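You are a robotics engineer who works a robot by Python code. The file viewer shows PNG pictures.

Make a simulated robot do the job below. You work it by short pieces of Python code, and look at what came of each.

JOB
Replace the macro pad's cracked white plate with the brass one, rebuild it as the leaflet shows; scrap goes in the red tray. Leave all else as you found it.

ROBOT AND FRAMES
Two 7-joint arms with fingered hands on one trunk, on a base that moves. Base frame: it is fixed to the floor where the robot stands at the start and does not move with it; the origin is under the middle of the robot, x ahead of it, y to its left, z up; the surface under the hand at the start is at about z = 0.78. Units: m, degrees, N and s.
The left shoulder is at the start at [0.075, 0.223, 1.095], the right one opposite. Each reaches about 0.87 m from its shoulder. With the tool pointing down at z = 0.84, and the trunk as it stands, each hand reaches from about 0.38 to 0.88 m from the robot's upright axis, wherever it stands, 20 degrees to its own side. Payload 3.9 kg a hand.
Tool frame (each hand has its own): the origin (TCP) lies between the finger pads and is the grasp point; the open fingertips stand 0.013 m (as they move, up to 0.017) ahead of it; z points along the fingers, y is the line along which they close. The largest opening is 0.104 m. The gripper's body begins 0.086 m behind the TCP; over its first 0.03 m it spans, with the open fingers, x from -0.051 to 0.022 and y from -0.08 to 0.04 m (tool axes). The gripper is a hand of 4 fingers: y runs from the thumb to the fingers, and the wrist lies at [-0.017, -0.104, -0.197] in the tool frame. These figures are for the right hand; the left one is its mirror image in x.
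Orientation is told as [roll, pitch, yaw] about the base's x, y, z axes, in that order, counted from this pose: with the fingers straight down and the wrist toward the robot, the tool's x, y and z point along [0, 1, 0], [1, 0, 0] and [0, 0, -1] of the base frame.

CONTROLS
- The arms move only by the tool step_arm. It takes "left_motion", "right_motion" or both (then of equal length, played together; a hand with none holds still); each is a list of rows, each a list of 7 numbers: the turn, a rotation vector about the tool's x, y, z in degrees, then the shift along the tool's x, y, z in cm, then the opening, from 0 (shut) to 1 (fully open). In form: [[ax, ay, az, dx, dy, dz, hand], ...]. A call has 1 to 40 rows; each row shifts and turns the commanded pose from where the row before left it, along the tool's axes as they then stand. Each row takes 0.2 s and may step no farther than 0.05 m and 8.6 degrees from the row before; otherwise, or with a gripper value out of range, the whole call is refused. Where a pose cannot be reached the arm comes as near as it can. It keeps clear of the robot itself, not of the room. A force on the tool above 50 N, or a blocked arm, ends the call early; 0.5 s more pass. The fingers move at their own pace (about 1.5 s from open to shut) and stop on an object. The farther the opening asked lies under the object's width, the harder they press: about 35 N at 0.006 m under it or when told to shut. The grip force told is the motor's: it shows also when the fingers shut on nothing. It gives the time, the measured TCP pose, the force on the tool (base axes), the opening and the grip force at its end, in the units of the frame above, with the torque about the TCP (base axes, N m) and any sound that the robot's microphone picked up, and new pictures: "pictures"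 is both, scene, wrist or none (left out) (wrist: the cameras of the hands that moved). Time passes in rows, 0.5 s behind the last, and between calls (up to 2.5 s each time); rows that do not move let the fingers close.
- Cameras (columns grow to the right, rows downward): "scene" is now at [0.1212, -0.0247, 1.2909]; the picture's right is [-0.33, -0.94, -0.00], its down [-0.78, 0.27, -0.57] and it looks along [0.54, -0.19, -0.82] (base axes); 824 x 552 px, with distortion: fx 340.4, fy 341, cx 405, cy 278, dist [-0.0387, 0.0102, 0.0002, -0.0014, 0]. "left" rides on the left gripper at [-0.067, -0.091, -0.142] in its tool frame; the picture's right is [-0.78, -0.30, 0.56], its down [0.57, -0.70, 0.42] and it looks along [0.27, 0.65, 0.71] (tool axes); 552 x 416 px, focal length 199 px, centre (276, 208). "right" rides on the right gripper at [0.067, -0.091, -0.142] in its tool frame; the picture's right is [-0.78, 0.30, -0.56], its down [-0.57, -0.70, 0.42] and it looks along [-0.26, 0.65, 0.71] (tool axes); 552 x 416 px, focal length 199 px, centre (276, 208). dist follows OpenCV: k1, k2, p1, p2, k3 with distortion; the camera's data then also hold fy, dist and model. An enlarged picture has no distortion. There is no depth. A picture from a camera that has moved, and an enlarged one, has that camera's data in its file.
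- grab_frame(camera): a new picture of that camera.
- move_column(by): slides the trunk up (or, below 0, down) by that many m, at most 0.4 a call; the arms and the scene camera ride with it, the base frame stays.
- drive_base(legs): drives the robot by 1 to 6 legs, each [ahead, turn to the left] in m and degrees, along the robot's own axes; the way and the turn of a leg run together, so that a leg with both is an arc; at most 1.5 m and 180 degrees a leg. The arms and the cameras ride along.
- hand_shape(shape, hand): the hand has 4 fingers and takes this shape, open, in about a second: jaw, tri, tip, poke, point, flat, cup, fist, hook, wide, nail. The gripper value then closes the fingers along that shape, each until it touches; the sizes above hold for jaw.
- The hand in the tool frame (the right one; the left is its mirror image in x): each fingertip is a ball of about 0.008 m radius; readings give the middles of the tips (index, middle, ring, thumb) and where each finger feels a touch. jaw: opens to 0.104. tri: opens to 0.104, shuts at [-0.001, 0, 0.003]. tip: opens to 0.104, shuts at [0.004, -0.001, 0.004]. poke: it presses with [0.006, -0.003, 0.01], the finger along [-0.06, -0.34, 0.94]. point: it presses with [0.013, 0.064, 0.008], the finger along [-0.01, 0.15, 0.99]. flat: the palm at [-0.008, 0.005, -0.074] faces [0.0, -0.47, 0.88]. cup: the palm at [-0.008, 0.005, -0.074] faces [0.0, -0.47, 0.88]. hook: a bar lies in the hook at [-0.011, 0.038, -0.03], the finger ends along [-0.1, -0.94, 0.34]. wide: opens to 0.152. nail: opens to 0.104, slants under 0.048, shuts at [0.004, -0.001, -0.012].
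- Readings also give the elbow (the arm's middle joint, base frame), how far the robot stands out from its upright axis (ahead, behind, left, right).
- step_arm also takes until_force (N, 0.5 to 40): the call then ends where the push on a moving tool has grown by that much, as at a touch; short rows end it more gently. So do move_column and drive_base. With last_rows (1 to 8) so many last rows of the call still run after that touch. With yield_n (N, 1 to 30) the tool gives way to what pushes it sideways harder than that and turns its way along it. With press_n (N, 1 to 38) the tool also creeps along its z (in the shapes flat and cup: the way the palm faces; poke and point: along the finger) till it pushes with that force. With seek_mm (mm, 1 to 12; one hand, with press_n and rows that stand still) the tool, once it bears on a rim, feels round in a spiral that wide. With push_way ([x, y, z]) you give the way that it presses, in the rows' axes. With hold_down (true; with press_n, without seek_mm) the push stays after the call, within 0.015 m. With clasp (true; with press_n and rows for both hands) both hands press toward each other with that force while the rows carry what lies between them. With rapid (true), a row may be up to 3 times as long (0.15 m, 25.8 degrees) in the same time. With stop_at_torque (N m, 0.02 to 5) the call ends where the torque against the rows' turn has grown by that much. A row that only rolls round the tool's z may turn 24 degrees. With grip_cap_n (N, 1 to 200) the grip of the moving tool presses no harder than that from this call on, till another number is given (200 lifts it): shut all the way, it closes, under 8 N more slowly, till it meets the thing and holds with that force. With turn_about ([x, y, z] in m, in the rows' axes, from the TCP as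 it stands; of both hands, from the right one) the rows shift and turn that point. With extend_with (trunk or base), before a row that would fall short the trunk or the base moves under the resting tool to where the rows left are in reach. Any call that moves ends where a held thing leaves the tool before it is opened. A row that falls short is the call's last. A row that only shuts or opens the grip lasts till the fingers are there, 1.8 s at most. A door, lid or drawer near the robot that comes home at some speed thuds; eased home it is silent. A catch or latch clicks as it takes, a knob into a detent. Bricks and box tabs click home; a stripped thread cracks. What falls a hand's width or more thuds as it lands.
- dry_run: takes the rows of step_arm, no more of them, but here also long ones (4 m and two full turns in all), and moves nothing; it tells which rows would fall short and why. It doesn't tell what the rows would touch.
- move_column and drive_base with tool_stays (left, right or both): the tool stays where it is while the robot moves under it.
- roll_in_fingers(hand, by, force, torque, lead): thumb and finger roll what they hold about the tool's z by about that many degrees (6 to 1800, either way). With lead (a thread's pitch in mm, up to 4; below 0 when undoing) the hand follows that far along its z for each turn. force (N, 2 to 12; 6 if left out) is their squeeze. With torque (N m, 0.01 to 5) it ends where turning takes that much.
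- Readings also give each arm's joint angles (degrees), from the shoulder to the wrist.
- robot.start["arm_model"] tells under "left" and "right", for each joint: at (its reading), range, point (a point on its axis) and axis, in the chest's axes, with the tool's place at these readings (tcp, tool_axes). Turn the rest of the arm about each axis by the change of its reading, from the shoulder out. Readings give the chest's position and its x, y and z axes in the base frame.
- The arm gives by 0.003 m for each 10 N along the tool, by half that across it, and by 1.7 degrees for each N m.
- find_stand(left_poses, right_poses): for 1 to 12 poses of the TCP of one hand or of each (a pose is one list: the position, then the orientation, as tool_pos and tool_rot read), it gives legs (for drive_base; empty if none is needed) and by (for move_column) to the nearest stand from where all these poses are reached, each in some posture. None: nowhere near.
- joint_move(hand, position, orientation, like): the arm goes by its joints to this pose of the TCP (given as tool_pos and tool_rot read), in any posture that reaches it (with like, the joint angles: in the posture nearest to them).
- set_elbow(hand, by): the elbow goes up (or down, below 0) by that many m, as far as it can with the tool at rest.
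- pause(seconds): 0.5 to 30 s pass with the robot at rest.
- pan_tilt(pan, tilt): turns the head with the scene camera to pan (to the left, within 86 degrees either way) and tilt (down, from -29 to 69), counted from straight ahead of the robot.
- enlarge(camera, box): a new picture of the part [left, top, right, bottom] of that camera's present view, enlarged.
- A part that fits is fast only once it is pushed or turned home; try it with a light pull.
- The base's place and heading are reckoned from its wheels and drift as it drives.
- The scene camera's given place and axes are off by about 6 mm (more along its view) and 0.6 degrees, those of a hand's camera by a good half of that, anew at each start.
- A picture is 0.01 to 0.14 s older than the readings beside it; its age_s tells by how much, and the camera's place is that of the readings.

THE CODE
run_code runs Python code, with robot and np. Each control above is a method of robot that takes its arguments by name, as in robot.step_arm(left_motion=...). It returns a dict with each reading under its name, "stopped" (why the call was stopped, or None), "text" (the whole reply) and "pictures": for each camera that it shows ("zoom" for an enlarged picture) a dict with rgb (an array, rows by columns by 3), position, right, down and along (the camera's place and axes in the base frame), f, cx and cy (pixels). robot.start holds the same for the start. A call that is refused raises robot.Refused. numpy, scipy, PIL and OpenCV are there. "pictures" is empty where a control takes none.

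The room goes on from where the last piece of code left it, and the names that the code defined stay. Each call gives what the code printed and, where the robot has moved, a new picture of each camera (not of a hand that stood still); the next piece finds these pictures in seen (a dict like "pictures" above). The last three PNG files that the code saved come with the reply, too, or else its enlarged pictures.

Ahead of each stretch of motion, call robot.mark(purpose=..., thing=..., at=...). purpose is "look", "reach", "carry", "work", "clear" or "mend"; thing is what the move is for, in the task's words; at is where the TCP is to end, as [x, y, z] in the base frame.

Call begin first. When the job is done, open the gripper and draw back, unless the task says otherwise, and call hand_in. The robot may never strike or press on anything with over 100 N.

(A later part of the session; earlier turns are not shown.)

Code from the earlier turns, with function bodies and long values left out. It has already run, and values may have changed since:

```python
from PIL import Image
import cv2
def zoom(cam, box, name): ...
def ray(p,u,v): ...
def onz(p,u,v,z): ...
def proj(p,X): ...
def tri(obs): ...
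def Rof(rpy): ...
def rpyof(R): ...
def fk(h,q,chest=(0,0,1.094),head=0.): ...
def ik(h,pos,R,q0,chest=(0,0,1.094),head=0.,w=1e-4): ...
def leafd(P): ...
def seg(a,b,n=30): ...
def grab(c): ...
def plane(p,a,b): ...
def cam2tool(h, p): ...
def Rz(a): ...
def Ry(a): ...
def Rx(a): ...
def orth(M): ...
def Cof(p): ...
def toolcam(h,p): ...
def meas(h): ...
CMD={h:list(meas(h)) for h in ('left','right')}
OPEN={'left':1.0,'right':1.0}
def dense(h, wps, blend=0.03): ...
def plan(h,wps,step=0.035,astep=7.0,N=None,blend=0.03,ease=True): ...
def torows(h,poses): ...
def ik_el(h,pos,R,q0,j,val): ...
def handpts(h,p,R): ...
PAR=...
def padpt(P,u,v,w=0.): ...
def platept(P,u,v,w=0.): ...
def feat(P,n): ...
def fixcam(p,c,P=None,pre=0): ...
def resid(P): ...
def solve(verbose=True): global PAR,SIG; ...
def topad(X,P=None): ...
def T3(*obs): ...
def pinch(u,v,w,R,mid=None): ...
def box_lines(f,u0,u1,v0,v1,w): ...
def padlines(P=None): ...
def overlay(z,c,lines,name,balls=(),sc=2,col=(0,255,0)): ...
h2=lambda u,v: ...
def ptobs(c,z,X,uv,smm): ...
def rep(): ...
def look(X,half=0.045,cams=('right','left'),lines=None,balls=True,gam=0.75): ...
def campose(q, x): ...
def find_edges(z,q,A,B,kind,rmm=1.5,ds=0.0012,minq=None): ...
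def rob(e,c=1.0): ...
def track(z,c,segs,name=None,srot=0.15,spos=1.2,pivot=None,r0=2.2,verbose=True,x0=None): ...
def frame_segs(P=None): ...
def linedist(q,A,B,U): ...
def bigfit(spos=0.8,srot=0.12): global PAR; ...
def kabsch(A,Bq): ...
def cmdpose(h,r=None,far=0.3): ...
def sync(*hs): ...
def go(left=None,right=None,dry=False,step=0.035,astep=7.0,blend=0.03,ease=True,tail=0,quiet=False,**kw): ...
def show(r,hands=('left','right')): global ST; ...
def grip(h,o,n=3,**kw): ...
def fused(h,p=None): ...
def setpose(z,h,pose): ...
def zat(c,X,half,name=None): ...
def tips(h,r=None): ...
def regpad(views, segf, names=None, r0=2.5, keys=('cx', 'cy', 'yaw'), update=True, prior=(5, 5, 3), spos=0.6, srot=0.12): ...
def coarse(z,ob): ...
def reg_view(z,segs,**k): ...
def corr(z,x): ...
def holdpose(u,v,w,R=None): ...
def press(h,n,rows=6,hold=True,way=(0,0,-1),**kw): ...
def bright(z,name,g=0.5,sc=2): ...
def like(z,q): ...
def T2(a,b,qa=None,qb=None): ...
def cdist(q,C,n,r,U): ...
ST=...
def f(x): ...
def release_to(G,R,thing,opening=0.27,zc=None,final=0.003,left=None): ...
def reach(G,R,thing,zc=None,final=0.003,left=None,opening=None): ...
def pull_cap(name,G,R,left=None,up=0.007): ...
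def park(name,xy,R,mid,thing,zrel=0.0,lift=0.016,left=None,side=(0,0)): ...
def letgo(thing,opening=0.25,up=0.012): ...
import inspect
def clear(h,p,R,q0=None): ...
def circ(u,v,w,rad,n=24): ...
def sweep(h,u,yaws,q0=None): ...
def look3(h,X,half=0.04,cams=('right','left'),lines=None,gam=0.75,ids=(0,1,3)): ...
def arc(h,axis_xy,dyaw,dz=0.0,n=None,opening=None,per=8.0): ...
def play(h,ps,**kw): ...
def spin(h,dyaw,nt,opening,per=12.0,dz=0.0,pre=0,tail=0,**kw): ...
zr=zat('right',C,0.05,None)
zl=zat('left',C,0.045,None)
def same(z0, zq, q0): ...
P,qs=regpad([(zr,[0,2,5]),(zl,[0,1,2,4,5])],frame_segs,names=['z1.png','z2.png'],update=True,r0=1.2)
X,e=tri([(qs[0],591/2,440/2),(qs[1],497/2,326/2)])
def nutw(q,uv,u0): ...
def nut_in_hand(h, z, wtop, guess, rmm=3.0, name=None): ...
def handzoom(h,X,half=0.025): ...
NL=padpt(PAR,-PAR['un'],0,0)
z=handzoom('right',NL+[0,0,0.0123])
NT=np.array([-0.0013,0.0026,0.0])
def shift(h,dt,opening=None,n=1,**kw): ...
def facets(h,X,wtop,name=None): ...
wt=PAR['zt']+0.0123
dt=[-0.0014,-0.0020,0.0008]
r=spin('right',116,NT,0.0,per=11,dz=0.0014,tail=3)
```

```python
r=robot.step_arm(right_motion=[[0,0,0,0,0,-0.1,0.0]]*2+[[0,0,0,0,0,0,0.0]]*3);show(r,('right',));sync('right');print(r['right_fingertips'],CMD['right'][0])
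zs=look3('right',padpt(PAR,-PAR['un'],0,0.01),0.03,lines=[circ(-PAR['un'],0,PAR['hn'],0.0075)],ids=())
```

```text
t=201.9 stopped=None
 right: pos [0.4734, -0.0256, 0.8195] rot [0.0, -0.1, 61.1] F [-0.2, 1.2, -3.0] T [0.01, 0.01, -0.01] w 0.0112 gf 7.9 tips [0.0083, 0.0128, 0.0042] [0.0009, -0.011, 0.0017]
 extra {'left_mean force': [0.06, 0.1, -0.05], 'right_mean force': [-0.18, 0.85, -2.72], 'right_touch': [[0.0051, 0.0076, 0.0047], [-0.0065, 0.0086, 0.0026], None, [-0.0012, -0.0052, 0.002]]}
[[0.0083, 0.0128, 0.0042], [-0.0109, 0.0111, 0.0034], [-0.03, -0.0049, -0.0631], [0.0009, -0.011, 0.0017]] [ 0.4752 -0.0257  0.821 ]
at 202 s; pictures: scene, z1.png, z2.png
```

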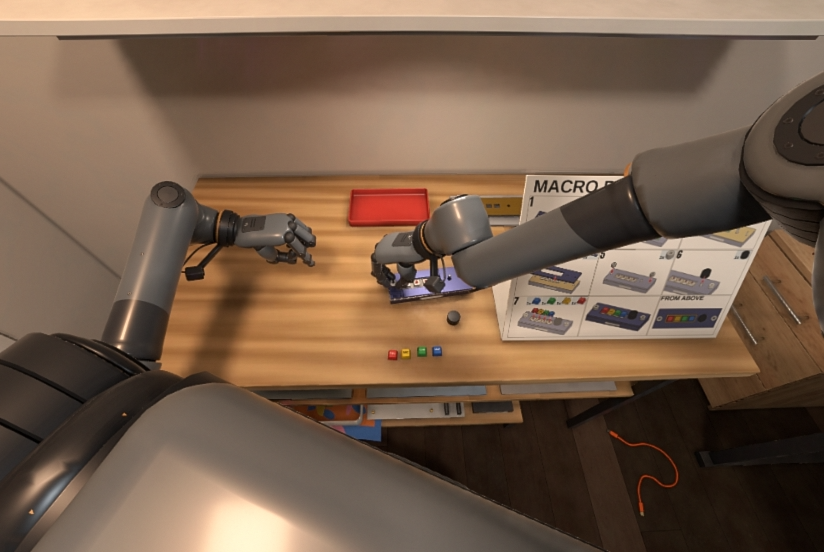

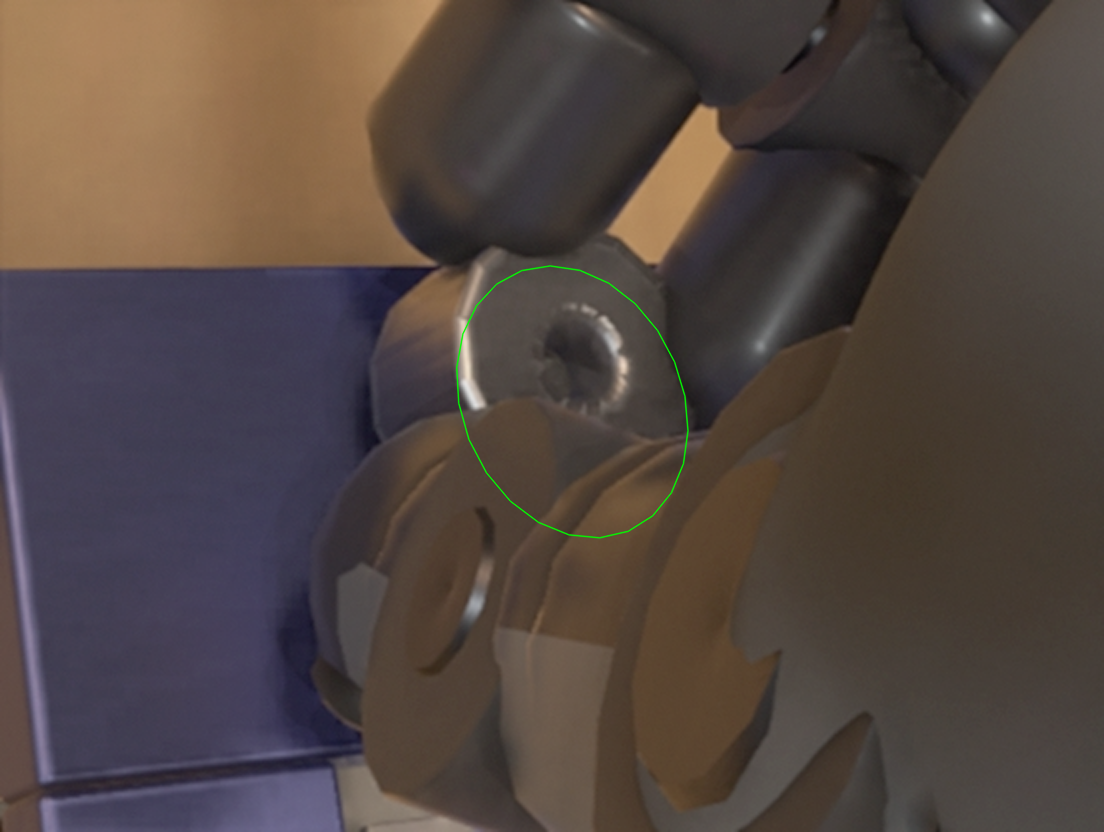

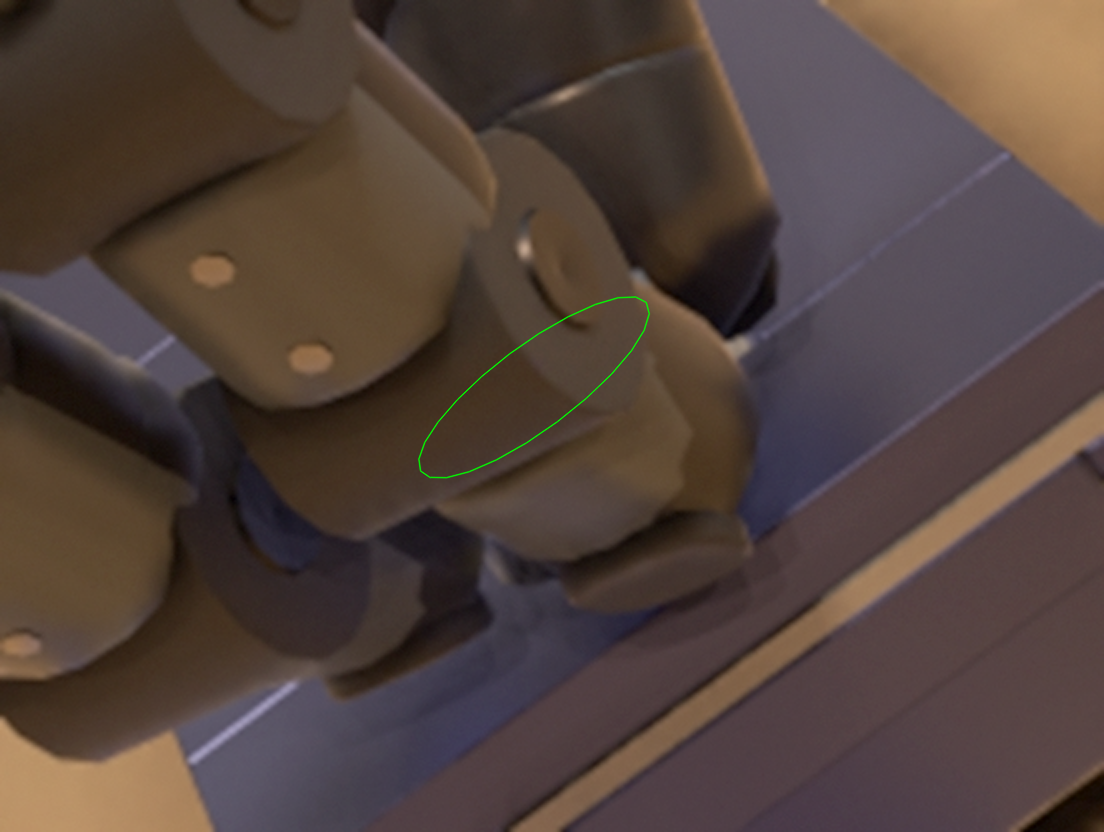

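```python
def rows_spin(dyaw,opening,per=12.0,dz=0.0):
    n=int(np.ceil(abs(dyaw)/per+1));v=np.ones(n);v[0]=0.5;v[-1]=0.5;v=v/v.sum()
    return [[0,0,float(-dyaw*a),0,0,float(-dz*100*a),float(opening)] for a in v]
def run(h,rows,nt=None,quiet=False,**kw):
    if nt is not None: kw['turn_about']=[float(nt[0]),float(nt[1]),0.0]
    rows=[[float(x) for x in q] for q in rows]
    r=robot.step_arm(**{h+'_motion':rows},**kw);OPEN[h]=rows[-1][6]
    global ST
    ST=r
    if quiet: print(f"t={r['clock']} stop={r['stopped']} F={r.get(h+'_mean force',r[h+'_wrist_force'])} T={r[h+'_torque']} w={r[h+'_gripper_width']} gf={r[h+'_grasp_force']} yaw={r[h+'_tool_rot'][2]} {r.get('heard','')}")
    else: show(r,(h,))
    sync(h);return r
def yawof(h): return rpyof(CMD[h][1])[2]
def swing_back(h,yaw0,down,nt,o=0.15):
    rows=([[0,0,0,0,0,down*100,0.0]] if abs(down)>1e-4 else [])+[[0,0,0,0,0,0,o]]+rows_spin(yaw0-yawof(h),o,per=14)
    return run(h,rows,nt,quiet=True)
def centre(h,wt,nt,name='z1.png'):
    p,R=CMD[h];g=p+R@np.array([nt[0],nt[1],0]);g[2]=wt
    z=handzoom(h,g);t,X,s=nut_in_hand(h,z,wt,g,4.0,name);print(' nut in hand',(t*1000).round(1),'at',X.round(4),'score',round(s,2));return t,X,s
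r=swing_back('right',-55,0.003,NT)
t,X,s=centre('right',PAR['zt']+0.0128,NT)
C=padpt(PAR,-0.065,0,0);zl=zat('left',C,0.045,None);zr=zat('right',C,0.05,None)
P,qs=regpad([(zr,[0,2,5]),(zl,[0,1,2,4,5])],frame_segs,names=['z2.png','z3.png'],update=False,r0=1.5)
```

```text
t=205.2 stop=None F=[0.0, 0.1, -0.3] T=[0.0, 0.02, 0.01] w=0.0174 gf=0.1 yaw=-55.1 
 nut in hand [-2.1  2.3  1.3] at [ 0.4764 -0.0241  0.8167] score 0.7
  right [ 0.49  0.21 -0.06 -0.01  0.   -0.01] 0(26):0.03 2(29):0.01
  left [-0.49 -0.21 -0.4  -0.02  0.02  0.01] 0(61):-0.08 1(60):0.06 2(33):0.01 4(10):-0.07 5(7):0.03
 fit {'cx': np.float64(482.61), 'cy': np.float64(-98.15), 'yaw': np.float64(4.42)} change [ 0.19 -0.18  0.11]
at 205 s; pictures: scene, right, z1.png, z2.png, z3.png
```

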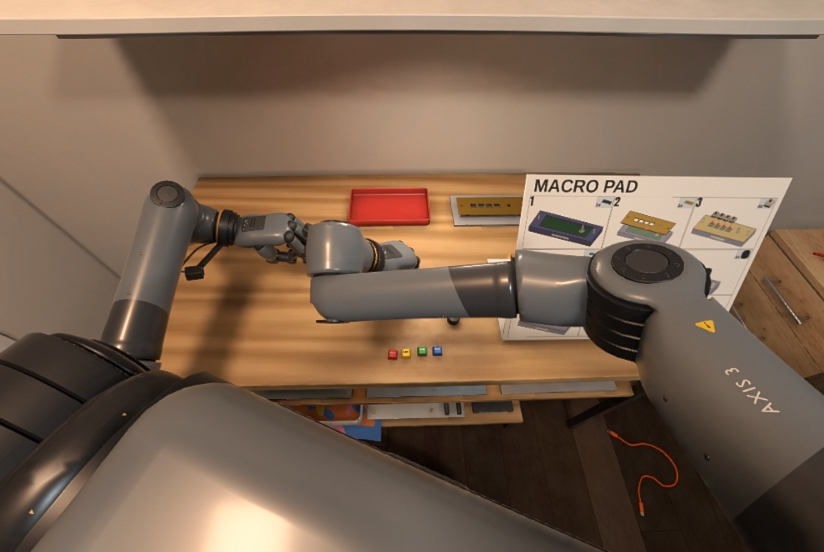

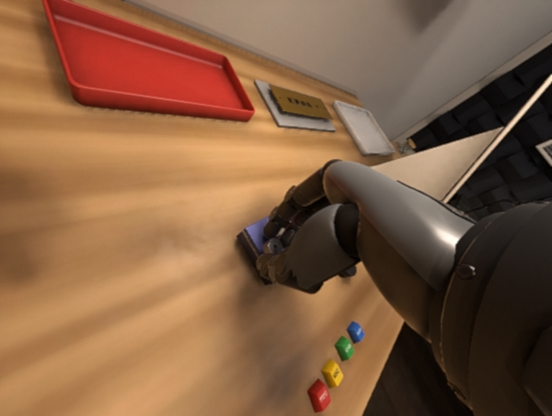

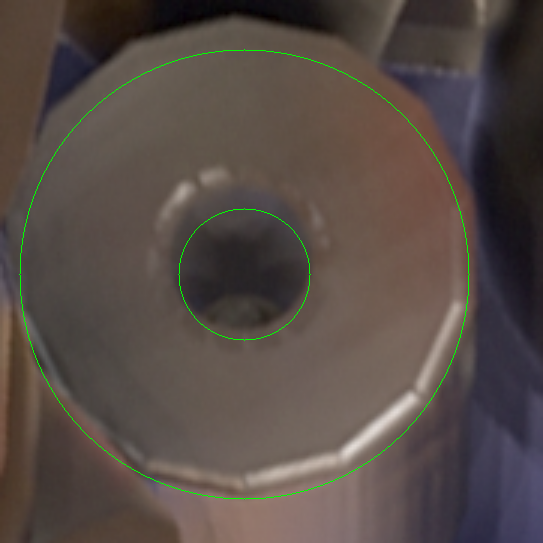

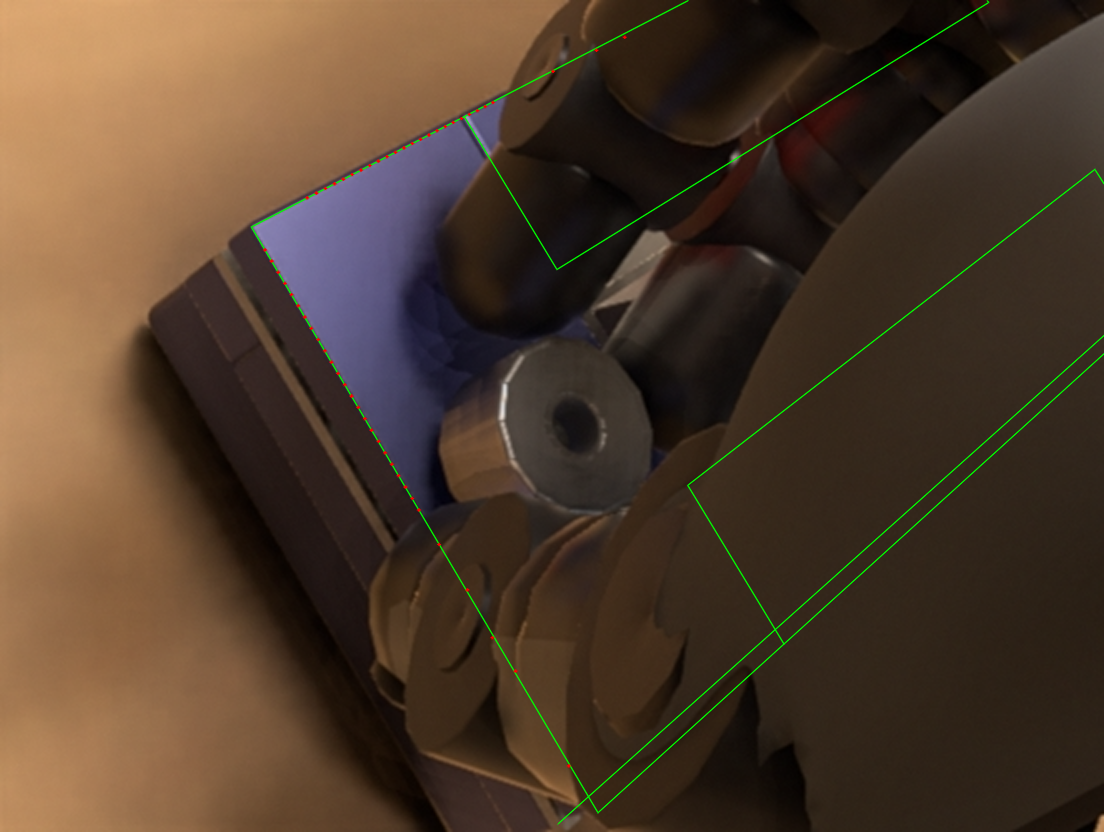

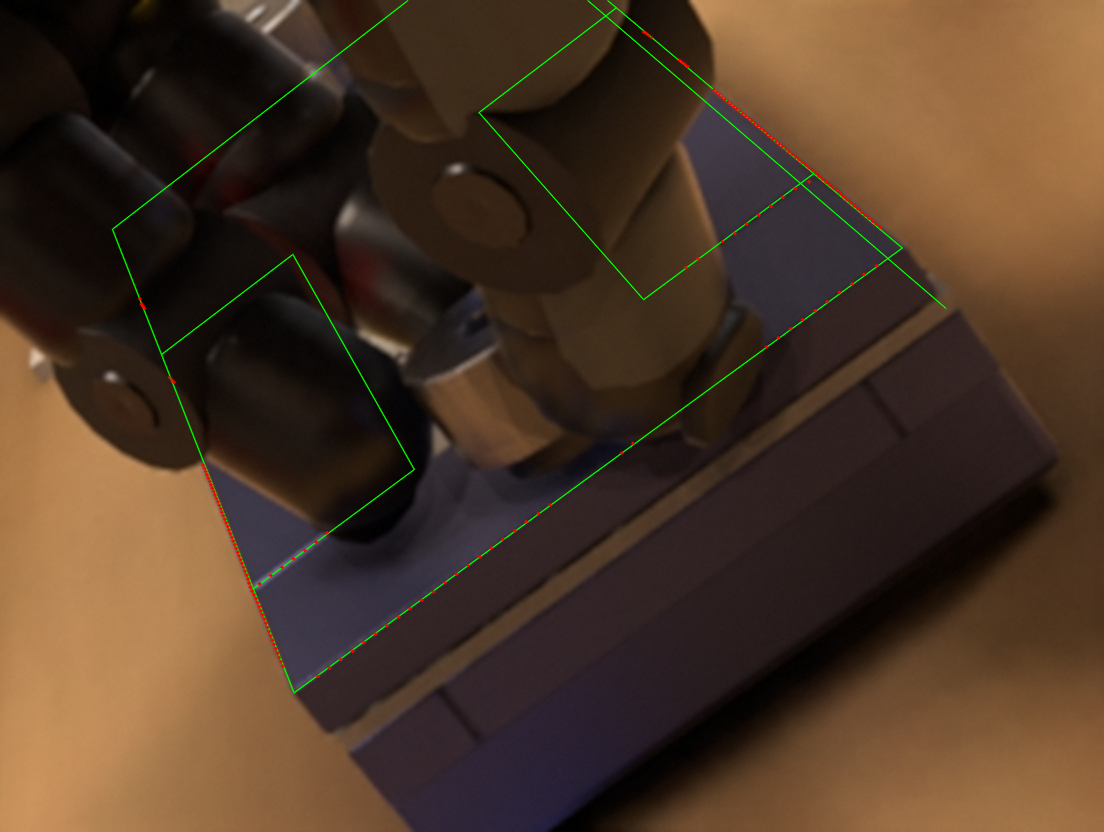

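```python
print(nutw(qs[0],(576/2,425/2),-PAR['un']),nutw(qs[1],(478/2,324/2),-PAR['un']))
def stroke(h,yaw1,t,nt,dz,dz0=0.0,per=11,cap=8,**kw):
    d=np.array([t[0]-nt[0],t[1]-nt[1],0.0]);d=np.where(np.abs(d)<0.0005,0,d*0.8)
    rows=[[0,0,0,d[0]*100,d[1]*100,-dz0*100,0.0],[0,0,0,0,0,0,0.0],[0,0,0,0,0,0,0.0]]+rows_spin(yaw1-yawof(h),0.0,per,dz)+[[0,0,0,0,0,0,0.0]]*3
    return run(h,rows,nt,quiet=True,grip_cap_n=cap,**kw)
wt=PAR['zt']+0.0128;TURN=0
for k in range(2):
    y0=yawof('right');r=stroke('right',66,t,NT,0.0018);TURN+=66-y0
    fz=r['right_mean force'][2];print(r['right_fingertips'],CMD['right'][0])
    if r['stopped'] or fz>-0.8: break
    r=swing_back('right',-60,0.0015,NT);wt+=0.0003
    t,X,s=centre('right',wt,NT)
zs=look3('right',padpt(PAR,-PAR['un'],0,0.01),0.03,lines=[circ(-PAR['un'],0,PAR['hn'],0.0075)],ids=())
```

```text
[-73.2421  -0.1419  12.1846] [-73.2277   0.043   12.4829]
t=209.3 stop=None F=[-0.53, 1.19, -1.72] T=[0.02, 0.01, 0.01] w=0.0103 gf=8.4 yaw=65.9 
[[0.0085, 0.0137, 0.0026], [-0.0112, 0.01, 0.0031], [-0.0302, -0.0049, -0.0639], [0.0011, -0.011, 0.0019]] [ 0.4748 -0.0265  0.819 ]
t=212.8 stop=None F=[1.0, 0.5, 0.1] T=[0.01, 0.01, -0.03] w=0.0147 gf=0.1 yaw=-60.3 
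 nut in hand [-1.5  2.6  1.3] at [ 0.4767 -0.0237  0.817 ] score 0.71
t=216.7 stop=None F=[-1.52, 0.89, 0.33] T=[0.04, -0.01, 0.0] w=0.0094 gf=7.8 yaw=65.8 
[[0.0085, 0.0137, 0.0026], [-0.0117, 0.0099, 0.0032], [-0.0301, -0.004, -0.065], [0.0002, -0.0123, 0.0024]] [ 0.4747 -0.0262  0.8188]
at 217 s; pictures: scene, right, z1.png, z2.png
```

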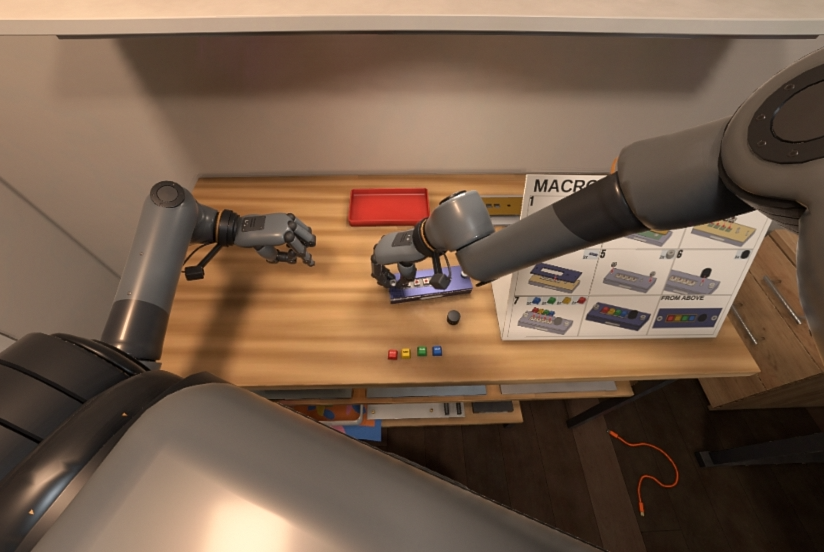

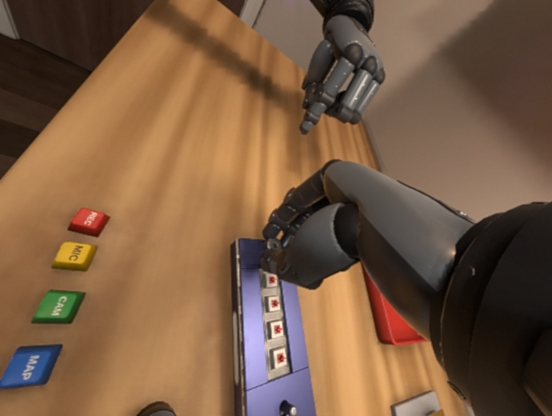

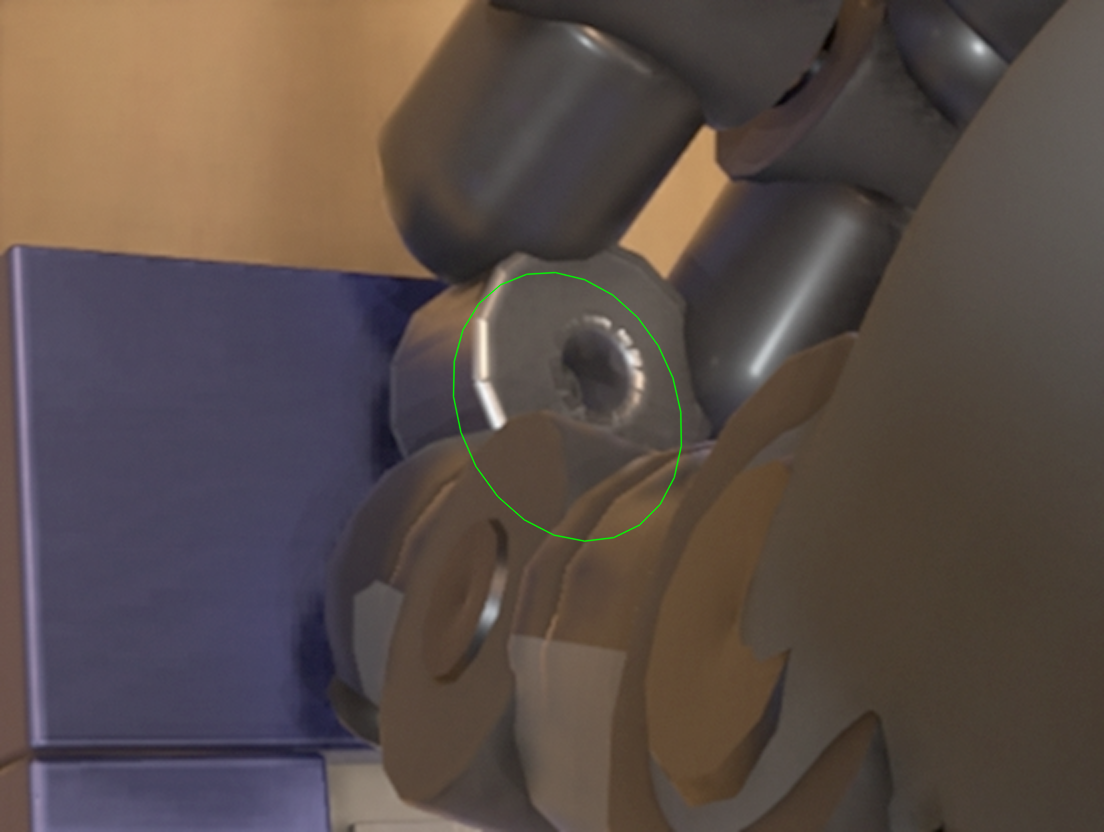

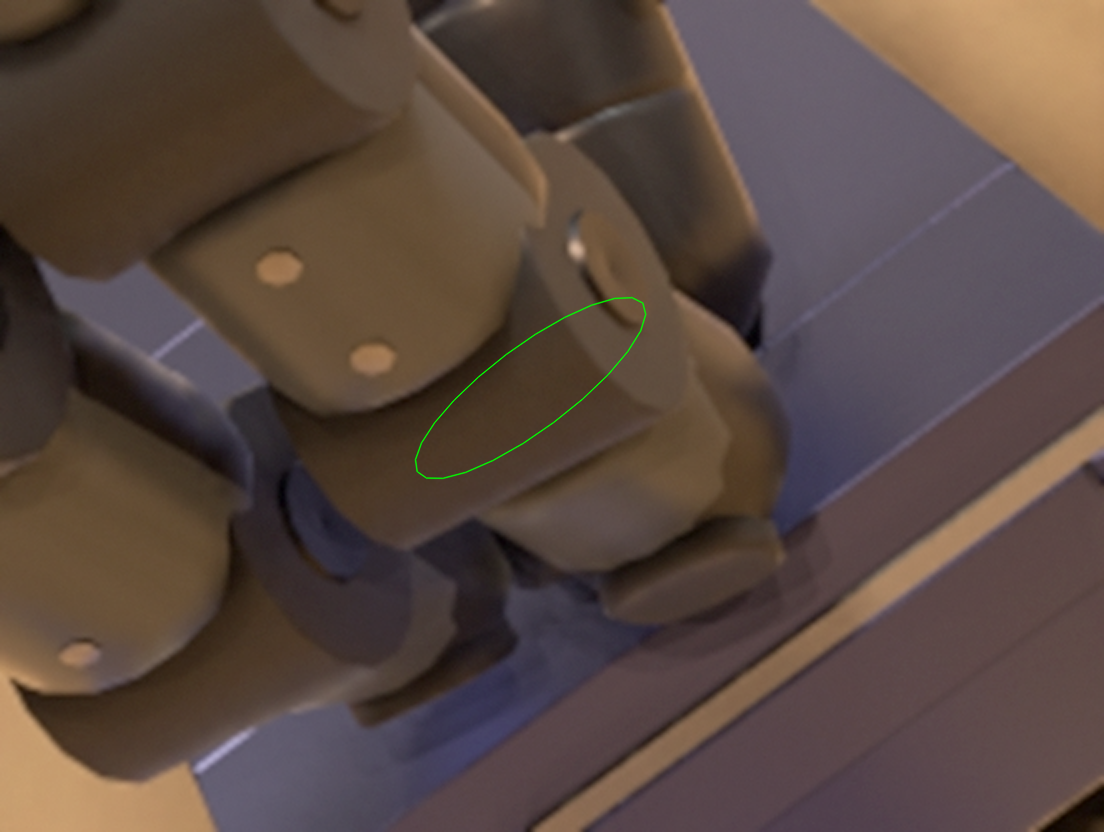

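```python
p0=CMD['right'][0].copy()
r=go(right=[(p0+[-0.0005,0.0003,0.003],None)],step=0.002,ease=False,tail=3)
print(r['right_mean force'])
```

```text
t=217.8 stopped=None
 right: pos [0.4747, -0.0256, 0.8203] rot [-0.2, 0.1, 65.8] F [0.3, -0.5, -3.1] T [0.01, -0.02, 0.02] w 0.0085 gf 8.3 tips [0.0085, 0.0137, 0.0026] [-0.0006, -0.0119, 0.0031]
 extra {'left_mean force': [0.06, 0.03, 0.1], 'right_mean force': [0.12, -0.09, -3.11], 'right_touch': [[0.0053, 0.0075, 0.0028], [-0.0058, 0.0065, 0.0031], None, [-0.0003, -0.0049, 0.0029]]}
  right cmd-aim [-0.3 -0.1  0. ] cam-cmd [ 0.9 -0.2 -1.2] read-cmd [ 0.8  0.4 -1.5] rot cam-cmd [-0.05 -0.19 -0.21]
[0.12, -0.09, -3.11]
at 218 s; pictures: scene
```

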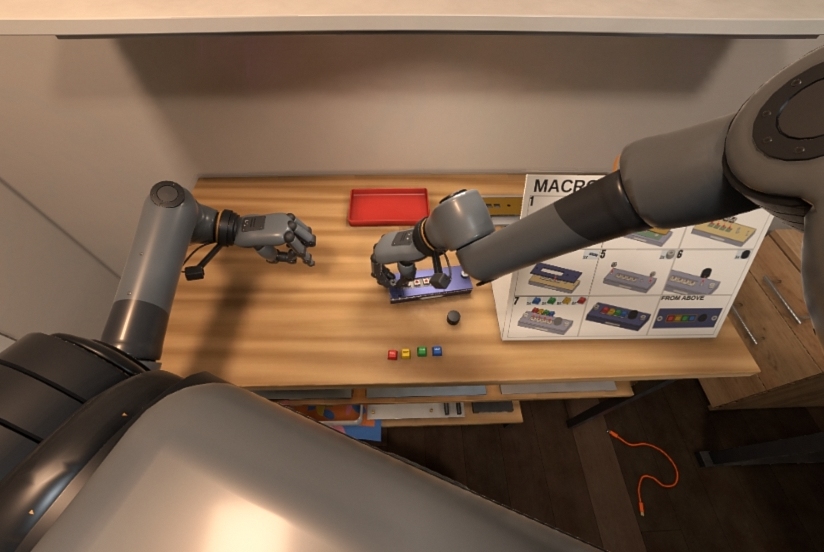

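```python
def stroke(h,yaw1,t,nt,dz,pull=0.0,dz0=0.0,per=12,cap=8,**kw):
    d=np.array([t[0]-nt[0],t[1]-nt[1],0.0]);d=np.where(np.abs(d)<0.0005,0,d*0.8)
    sp=rows_spin(yaw1-yawof(h),0.0,per,dz)
    if pull: sp[-1][5]-=pull*50;sp.append([0,0,0,0,0,-pull*50,0.0])
    rows=[[0,0,0,d[0]*100,d[1]*100,-dz0*100,0.0],[0,0,0,0,0,0,0.0],[0,0,0,0,0,0,0.0]]+sp+[[0,0,0,0,0,0,0.0]]*2
    return run(h,rows,nt,quiet=True,grip_cap_n=cap,**kw)
for k in range(3):
    down=CMD['right'][0][2]-(wt+0.0002)
    r=swing_back('right',-60,down,NT);wt+=0.0004
    t,X,s=centre('right',wt,NT)
    if s<0.4 or r['stopped']: break
    y0=yawof('right');r=stroke('right',66,t,NT,0.0008,pull=0.003,dz0=0.0004);TURN+=66-y0
    fz=r['right_mean force'][2];print(r['right_fingertips'],CMD['right'][0],TURN)
    if r['stopped'] or fz>-1.0: break
zs=look3('right',padpt(PAR,-PAR['un'],0,0.01),0.03,lines=[circ(-PAR['un'],0,PAR['hn'],0.0075)],ids=())
```

```text
t=221.3 stop=None F=[0.2, -1.0, -0.8] T=[0.01, 0.04, 0.0] w=0.015 gf=0.1 yaw=-60.2 
 nut in hand [-1.8  2.3  0.6] at [ 0.4751 -0.0246  0.8174] score 0.68
t=225.4 stop=None F=[-0.45, 0.85, -2.69] T=[0.02, 0.03, -0.03] w=0.0065 gf=8.3 yaw=66.0 
[[0.0076, 0.0115, 0.0046], [-0.0107, 0.0111, 0.0039], [-0.0295, -0.0053, -0.0644], [0.0003, -0.011, 0.0028]] [ 0.4741 -0.0259  0.8215] 373.1022766467098
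t=229.1 stop=None F=[-0.4, 0.0, -0.2] T=[-0.01, -0.01, 0.04] w=0.0159 gf=0.1 yaw=-60.2 
 nut in hand [-2.1  0.8  0. ] at [ 0.475  -0.0237  0.8178] score 0.65
t=233.0 stop=None F=[-0.07, 0.91, -2.79] T=[0.0, 0.04, 0.0] w=0.0076 gf=8.1 yaw=65.9 
[[0.0084, 0.0117, 0.0043], [-0.0104, 0.0109, 0.0042], [-0.0304, -0.0047, -0.064], [0.0003, -0.0107, 0.0035]] [ 0.4726 -0.0254  0.8222] 499.07299348536776
t=236.4 stop=None F=[0.9, 0.2, 0.8] T=[0.04, -0.01, 0.01] w=0.0154 gf=0.1 yaw=-60.1 
 nut in hand [-0.9  3.  -1.1] at [ 0.4753 -0.0234  0.8182] score 0.68
t=240.7 stop=None F=[-0.43, 1.05, -3.04] T=[-0.02, 0.01, 0.01] w=0.0075 gf=7.6 yaw=66.0 
[[0.0087, 0.0117, 0.0037], [-0.0107, 0.0098, 0.0037], [-0.0304, -0.0049, -0.0639], [0.0009, -0.0118, 0.0016]] [ 0.4728 -0.0253  0.8222] 625.0899311951183
at 241 s; pictures: scene, z1.png, z2.png
```

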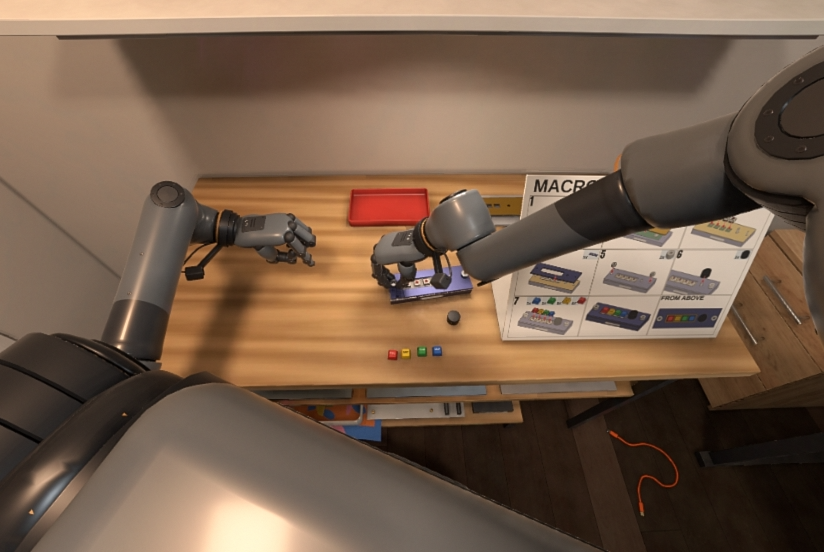

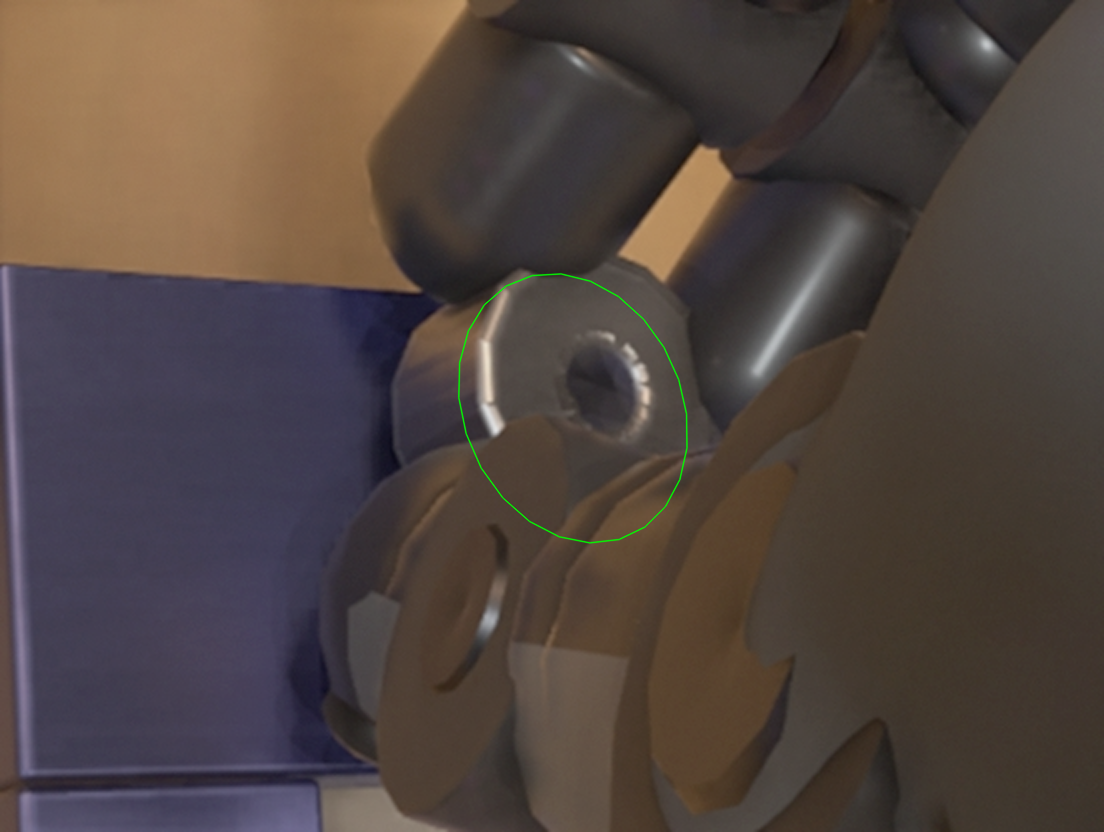

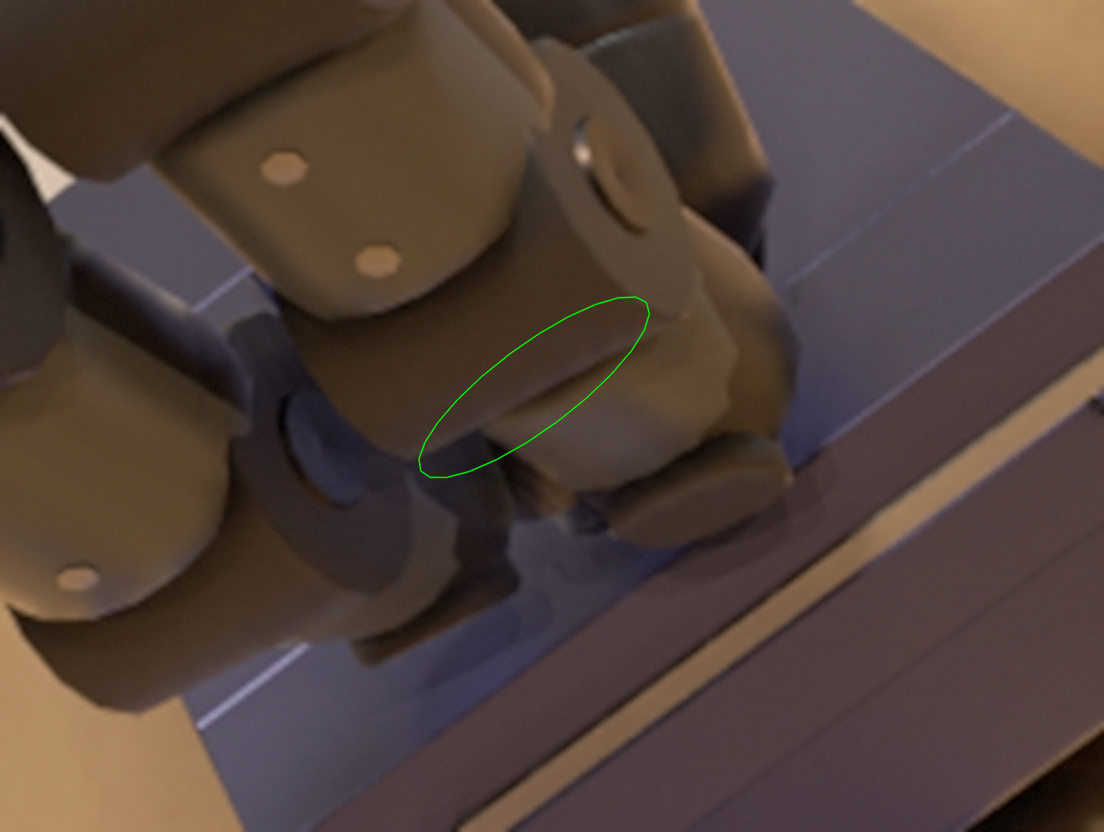

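```python
down=CMD['right'][0][2]-(wt+0.0002)
r=swing_back('right',-60,down,NT);wt+=0.0003
t,X,s=centre('right',wt,NT)
C=padpt(PAR,-0.065,0,0);zl=zat('left',C,0.045,None);zr=zat('right',C,0.05,None)
P,qs=regpad([(zr,[0,2,5]),(zl,[0,1,2,4,5])],frame_segs,names=['z2.png','z3.png'],update=True,r0=2.0)
```

```text
t=244.3 stop=None F=[1.1, 0.5, 0.1] T=[0.02, -0.05, 0.03] w=0.015 gf=0.0 yaw=-60.1 
 nut in hand [-1.9  3.6 -0.2] at [ 0.4745 -0.0241  0.8185] score 0.64
  right [ 0.52  0.25  0.31 -0.02 -0.01 -0.01] 0(30):0.05 2(28):0.17 5(11):-0.17
  left [-0.51 -0.24 -0.53 -0.02  0.    0.01] 0(75):-0.11 1(54):0.07 2(33):-0.01 4(9):-0.04 5(8):0.03
 fit {'cx': np.float64(481.77), 'cy': np.float64(-98.6), 'yaw': np.float64(5.46)} change [-0.65 -0.63  1.16]
at 244 s; pictures: scene, right, z1.png, z2.png, z3.png
```

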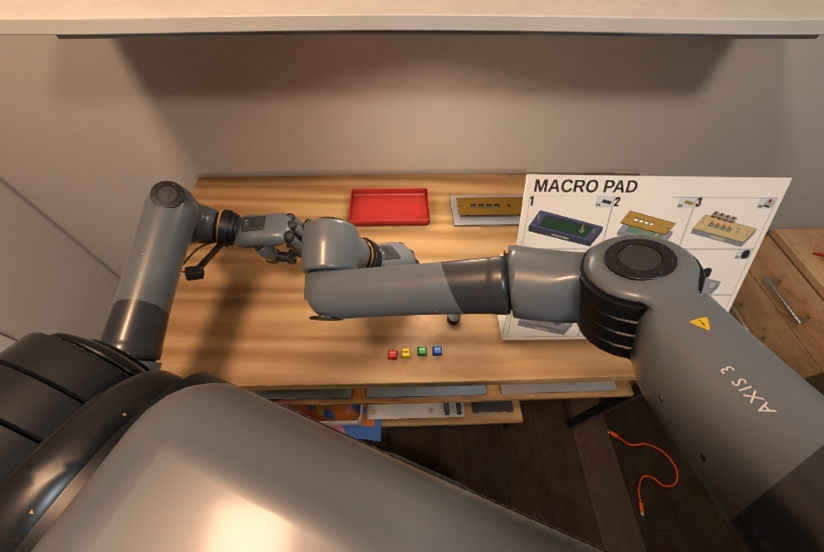

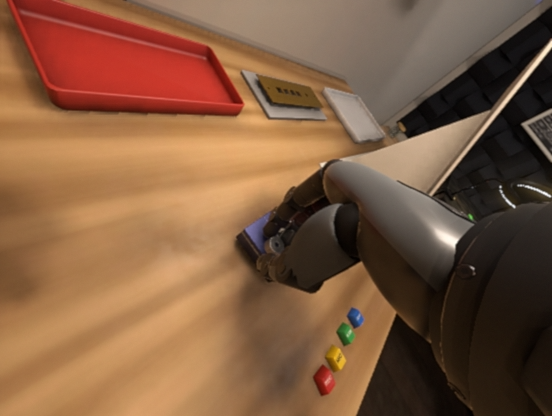

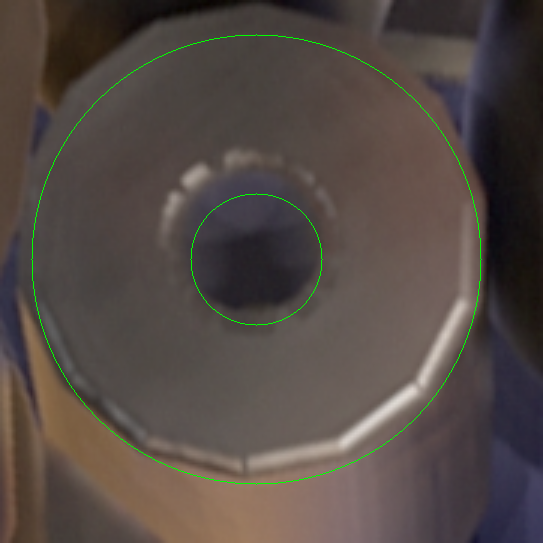

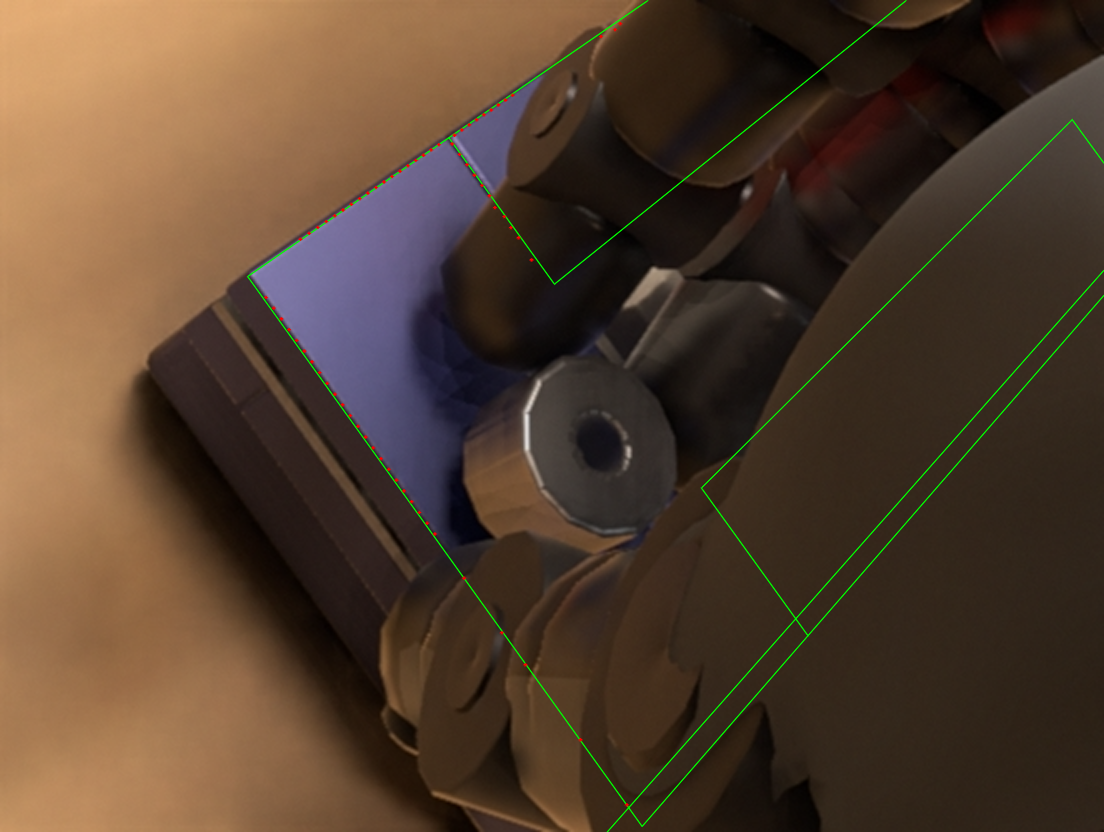

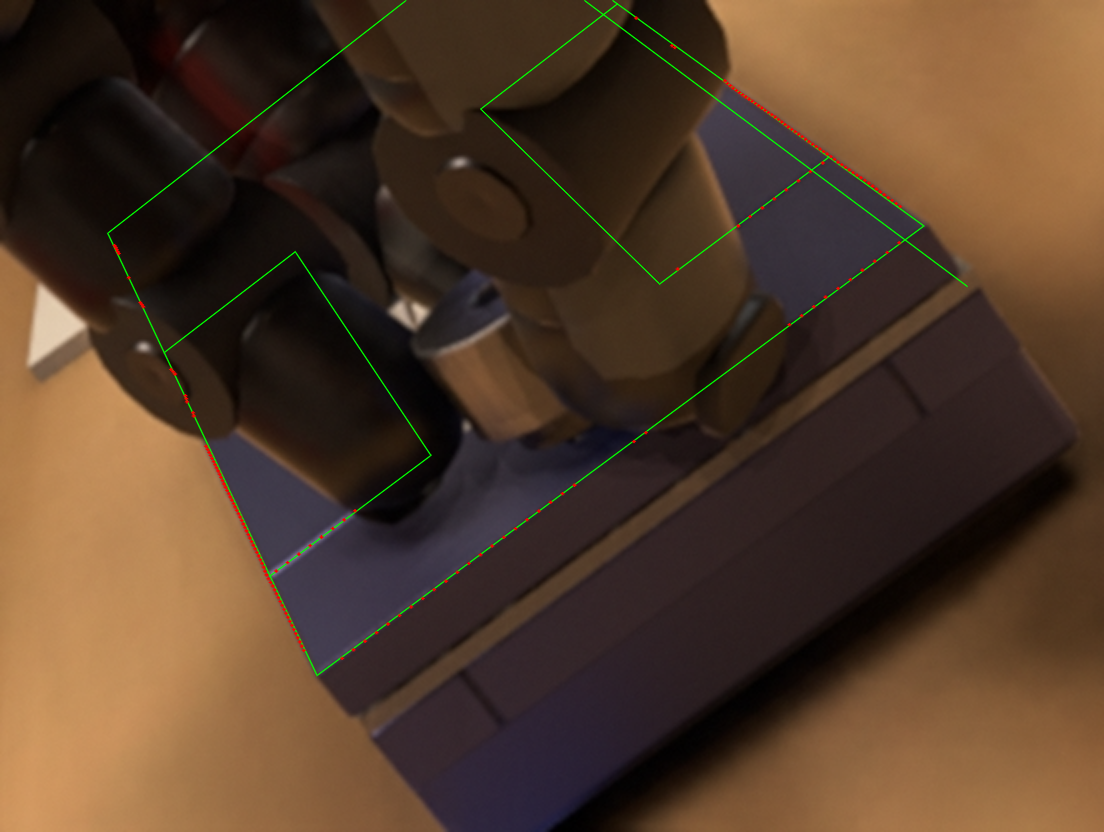

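```python
print(nutw(qs[0],(601/2,444/2),-PAR['un']),nutw(qs[1],(486/2,297/2),-PAR['un']))
X,e=tri([(qs[0],601/2,444/2),(qs[1],486/2,297/2)]);print(topad(X),e)
for uv in [(497,442),(545,446)]:
    o,d=ray(qs[1],uv[0]/2,uv[1]/2)
    # near side of the cylinder
    A=padpt(PAR,-PAR['un'],0,0)
    ts=np.linspace(0.2,0.35,3000);Pp=o+ts[:,None]*d;rr=np.linalg.norm(Pp[:,:2]-A[:2],axis=1)
    for rad in (0.0078,0.006): 
        i=np.argmax(rr<rad);print(uv,rad,topad(Pp[i]))
zat('left',padpt(PAR,-PAR['un'],0,0.005),0.018,'z1.png');zoom('scene',[590,255,665,300],'z2.png');0
```

```text
[-73.2543  -0.1307  13.4189] [-73.2224   0.3816  13.628 ]
[-73.5976   0.1623  13.7931] [0.23, 0.23]
(497, 442) 0.0078 [-77.4031   6.5796   4.7162]
(497, 442) 0.006 [-199.8468    5.6636   46.5406]
(545, 446) 0.0078 [-80.019    3.8033   2.9433]
(545, 446) 0.006 [-77.8476   3.8001   2.1829]
at 244 s; pictures: z1.png, z2.png
```

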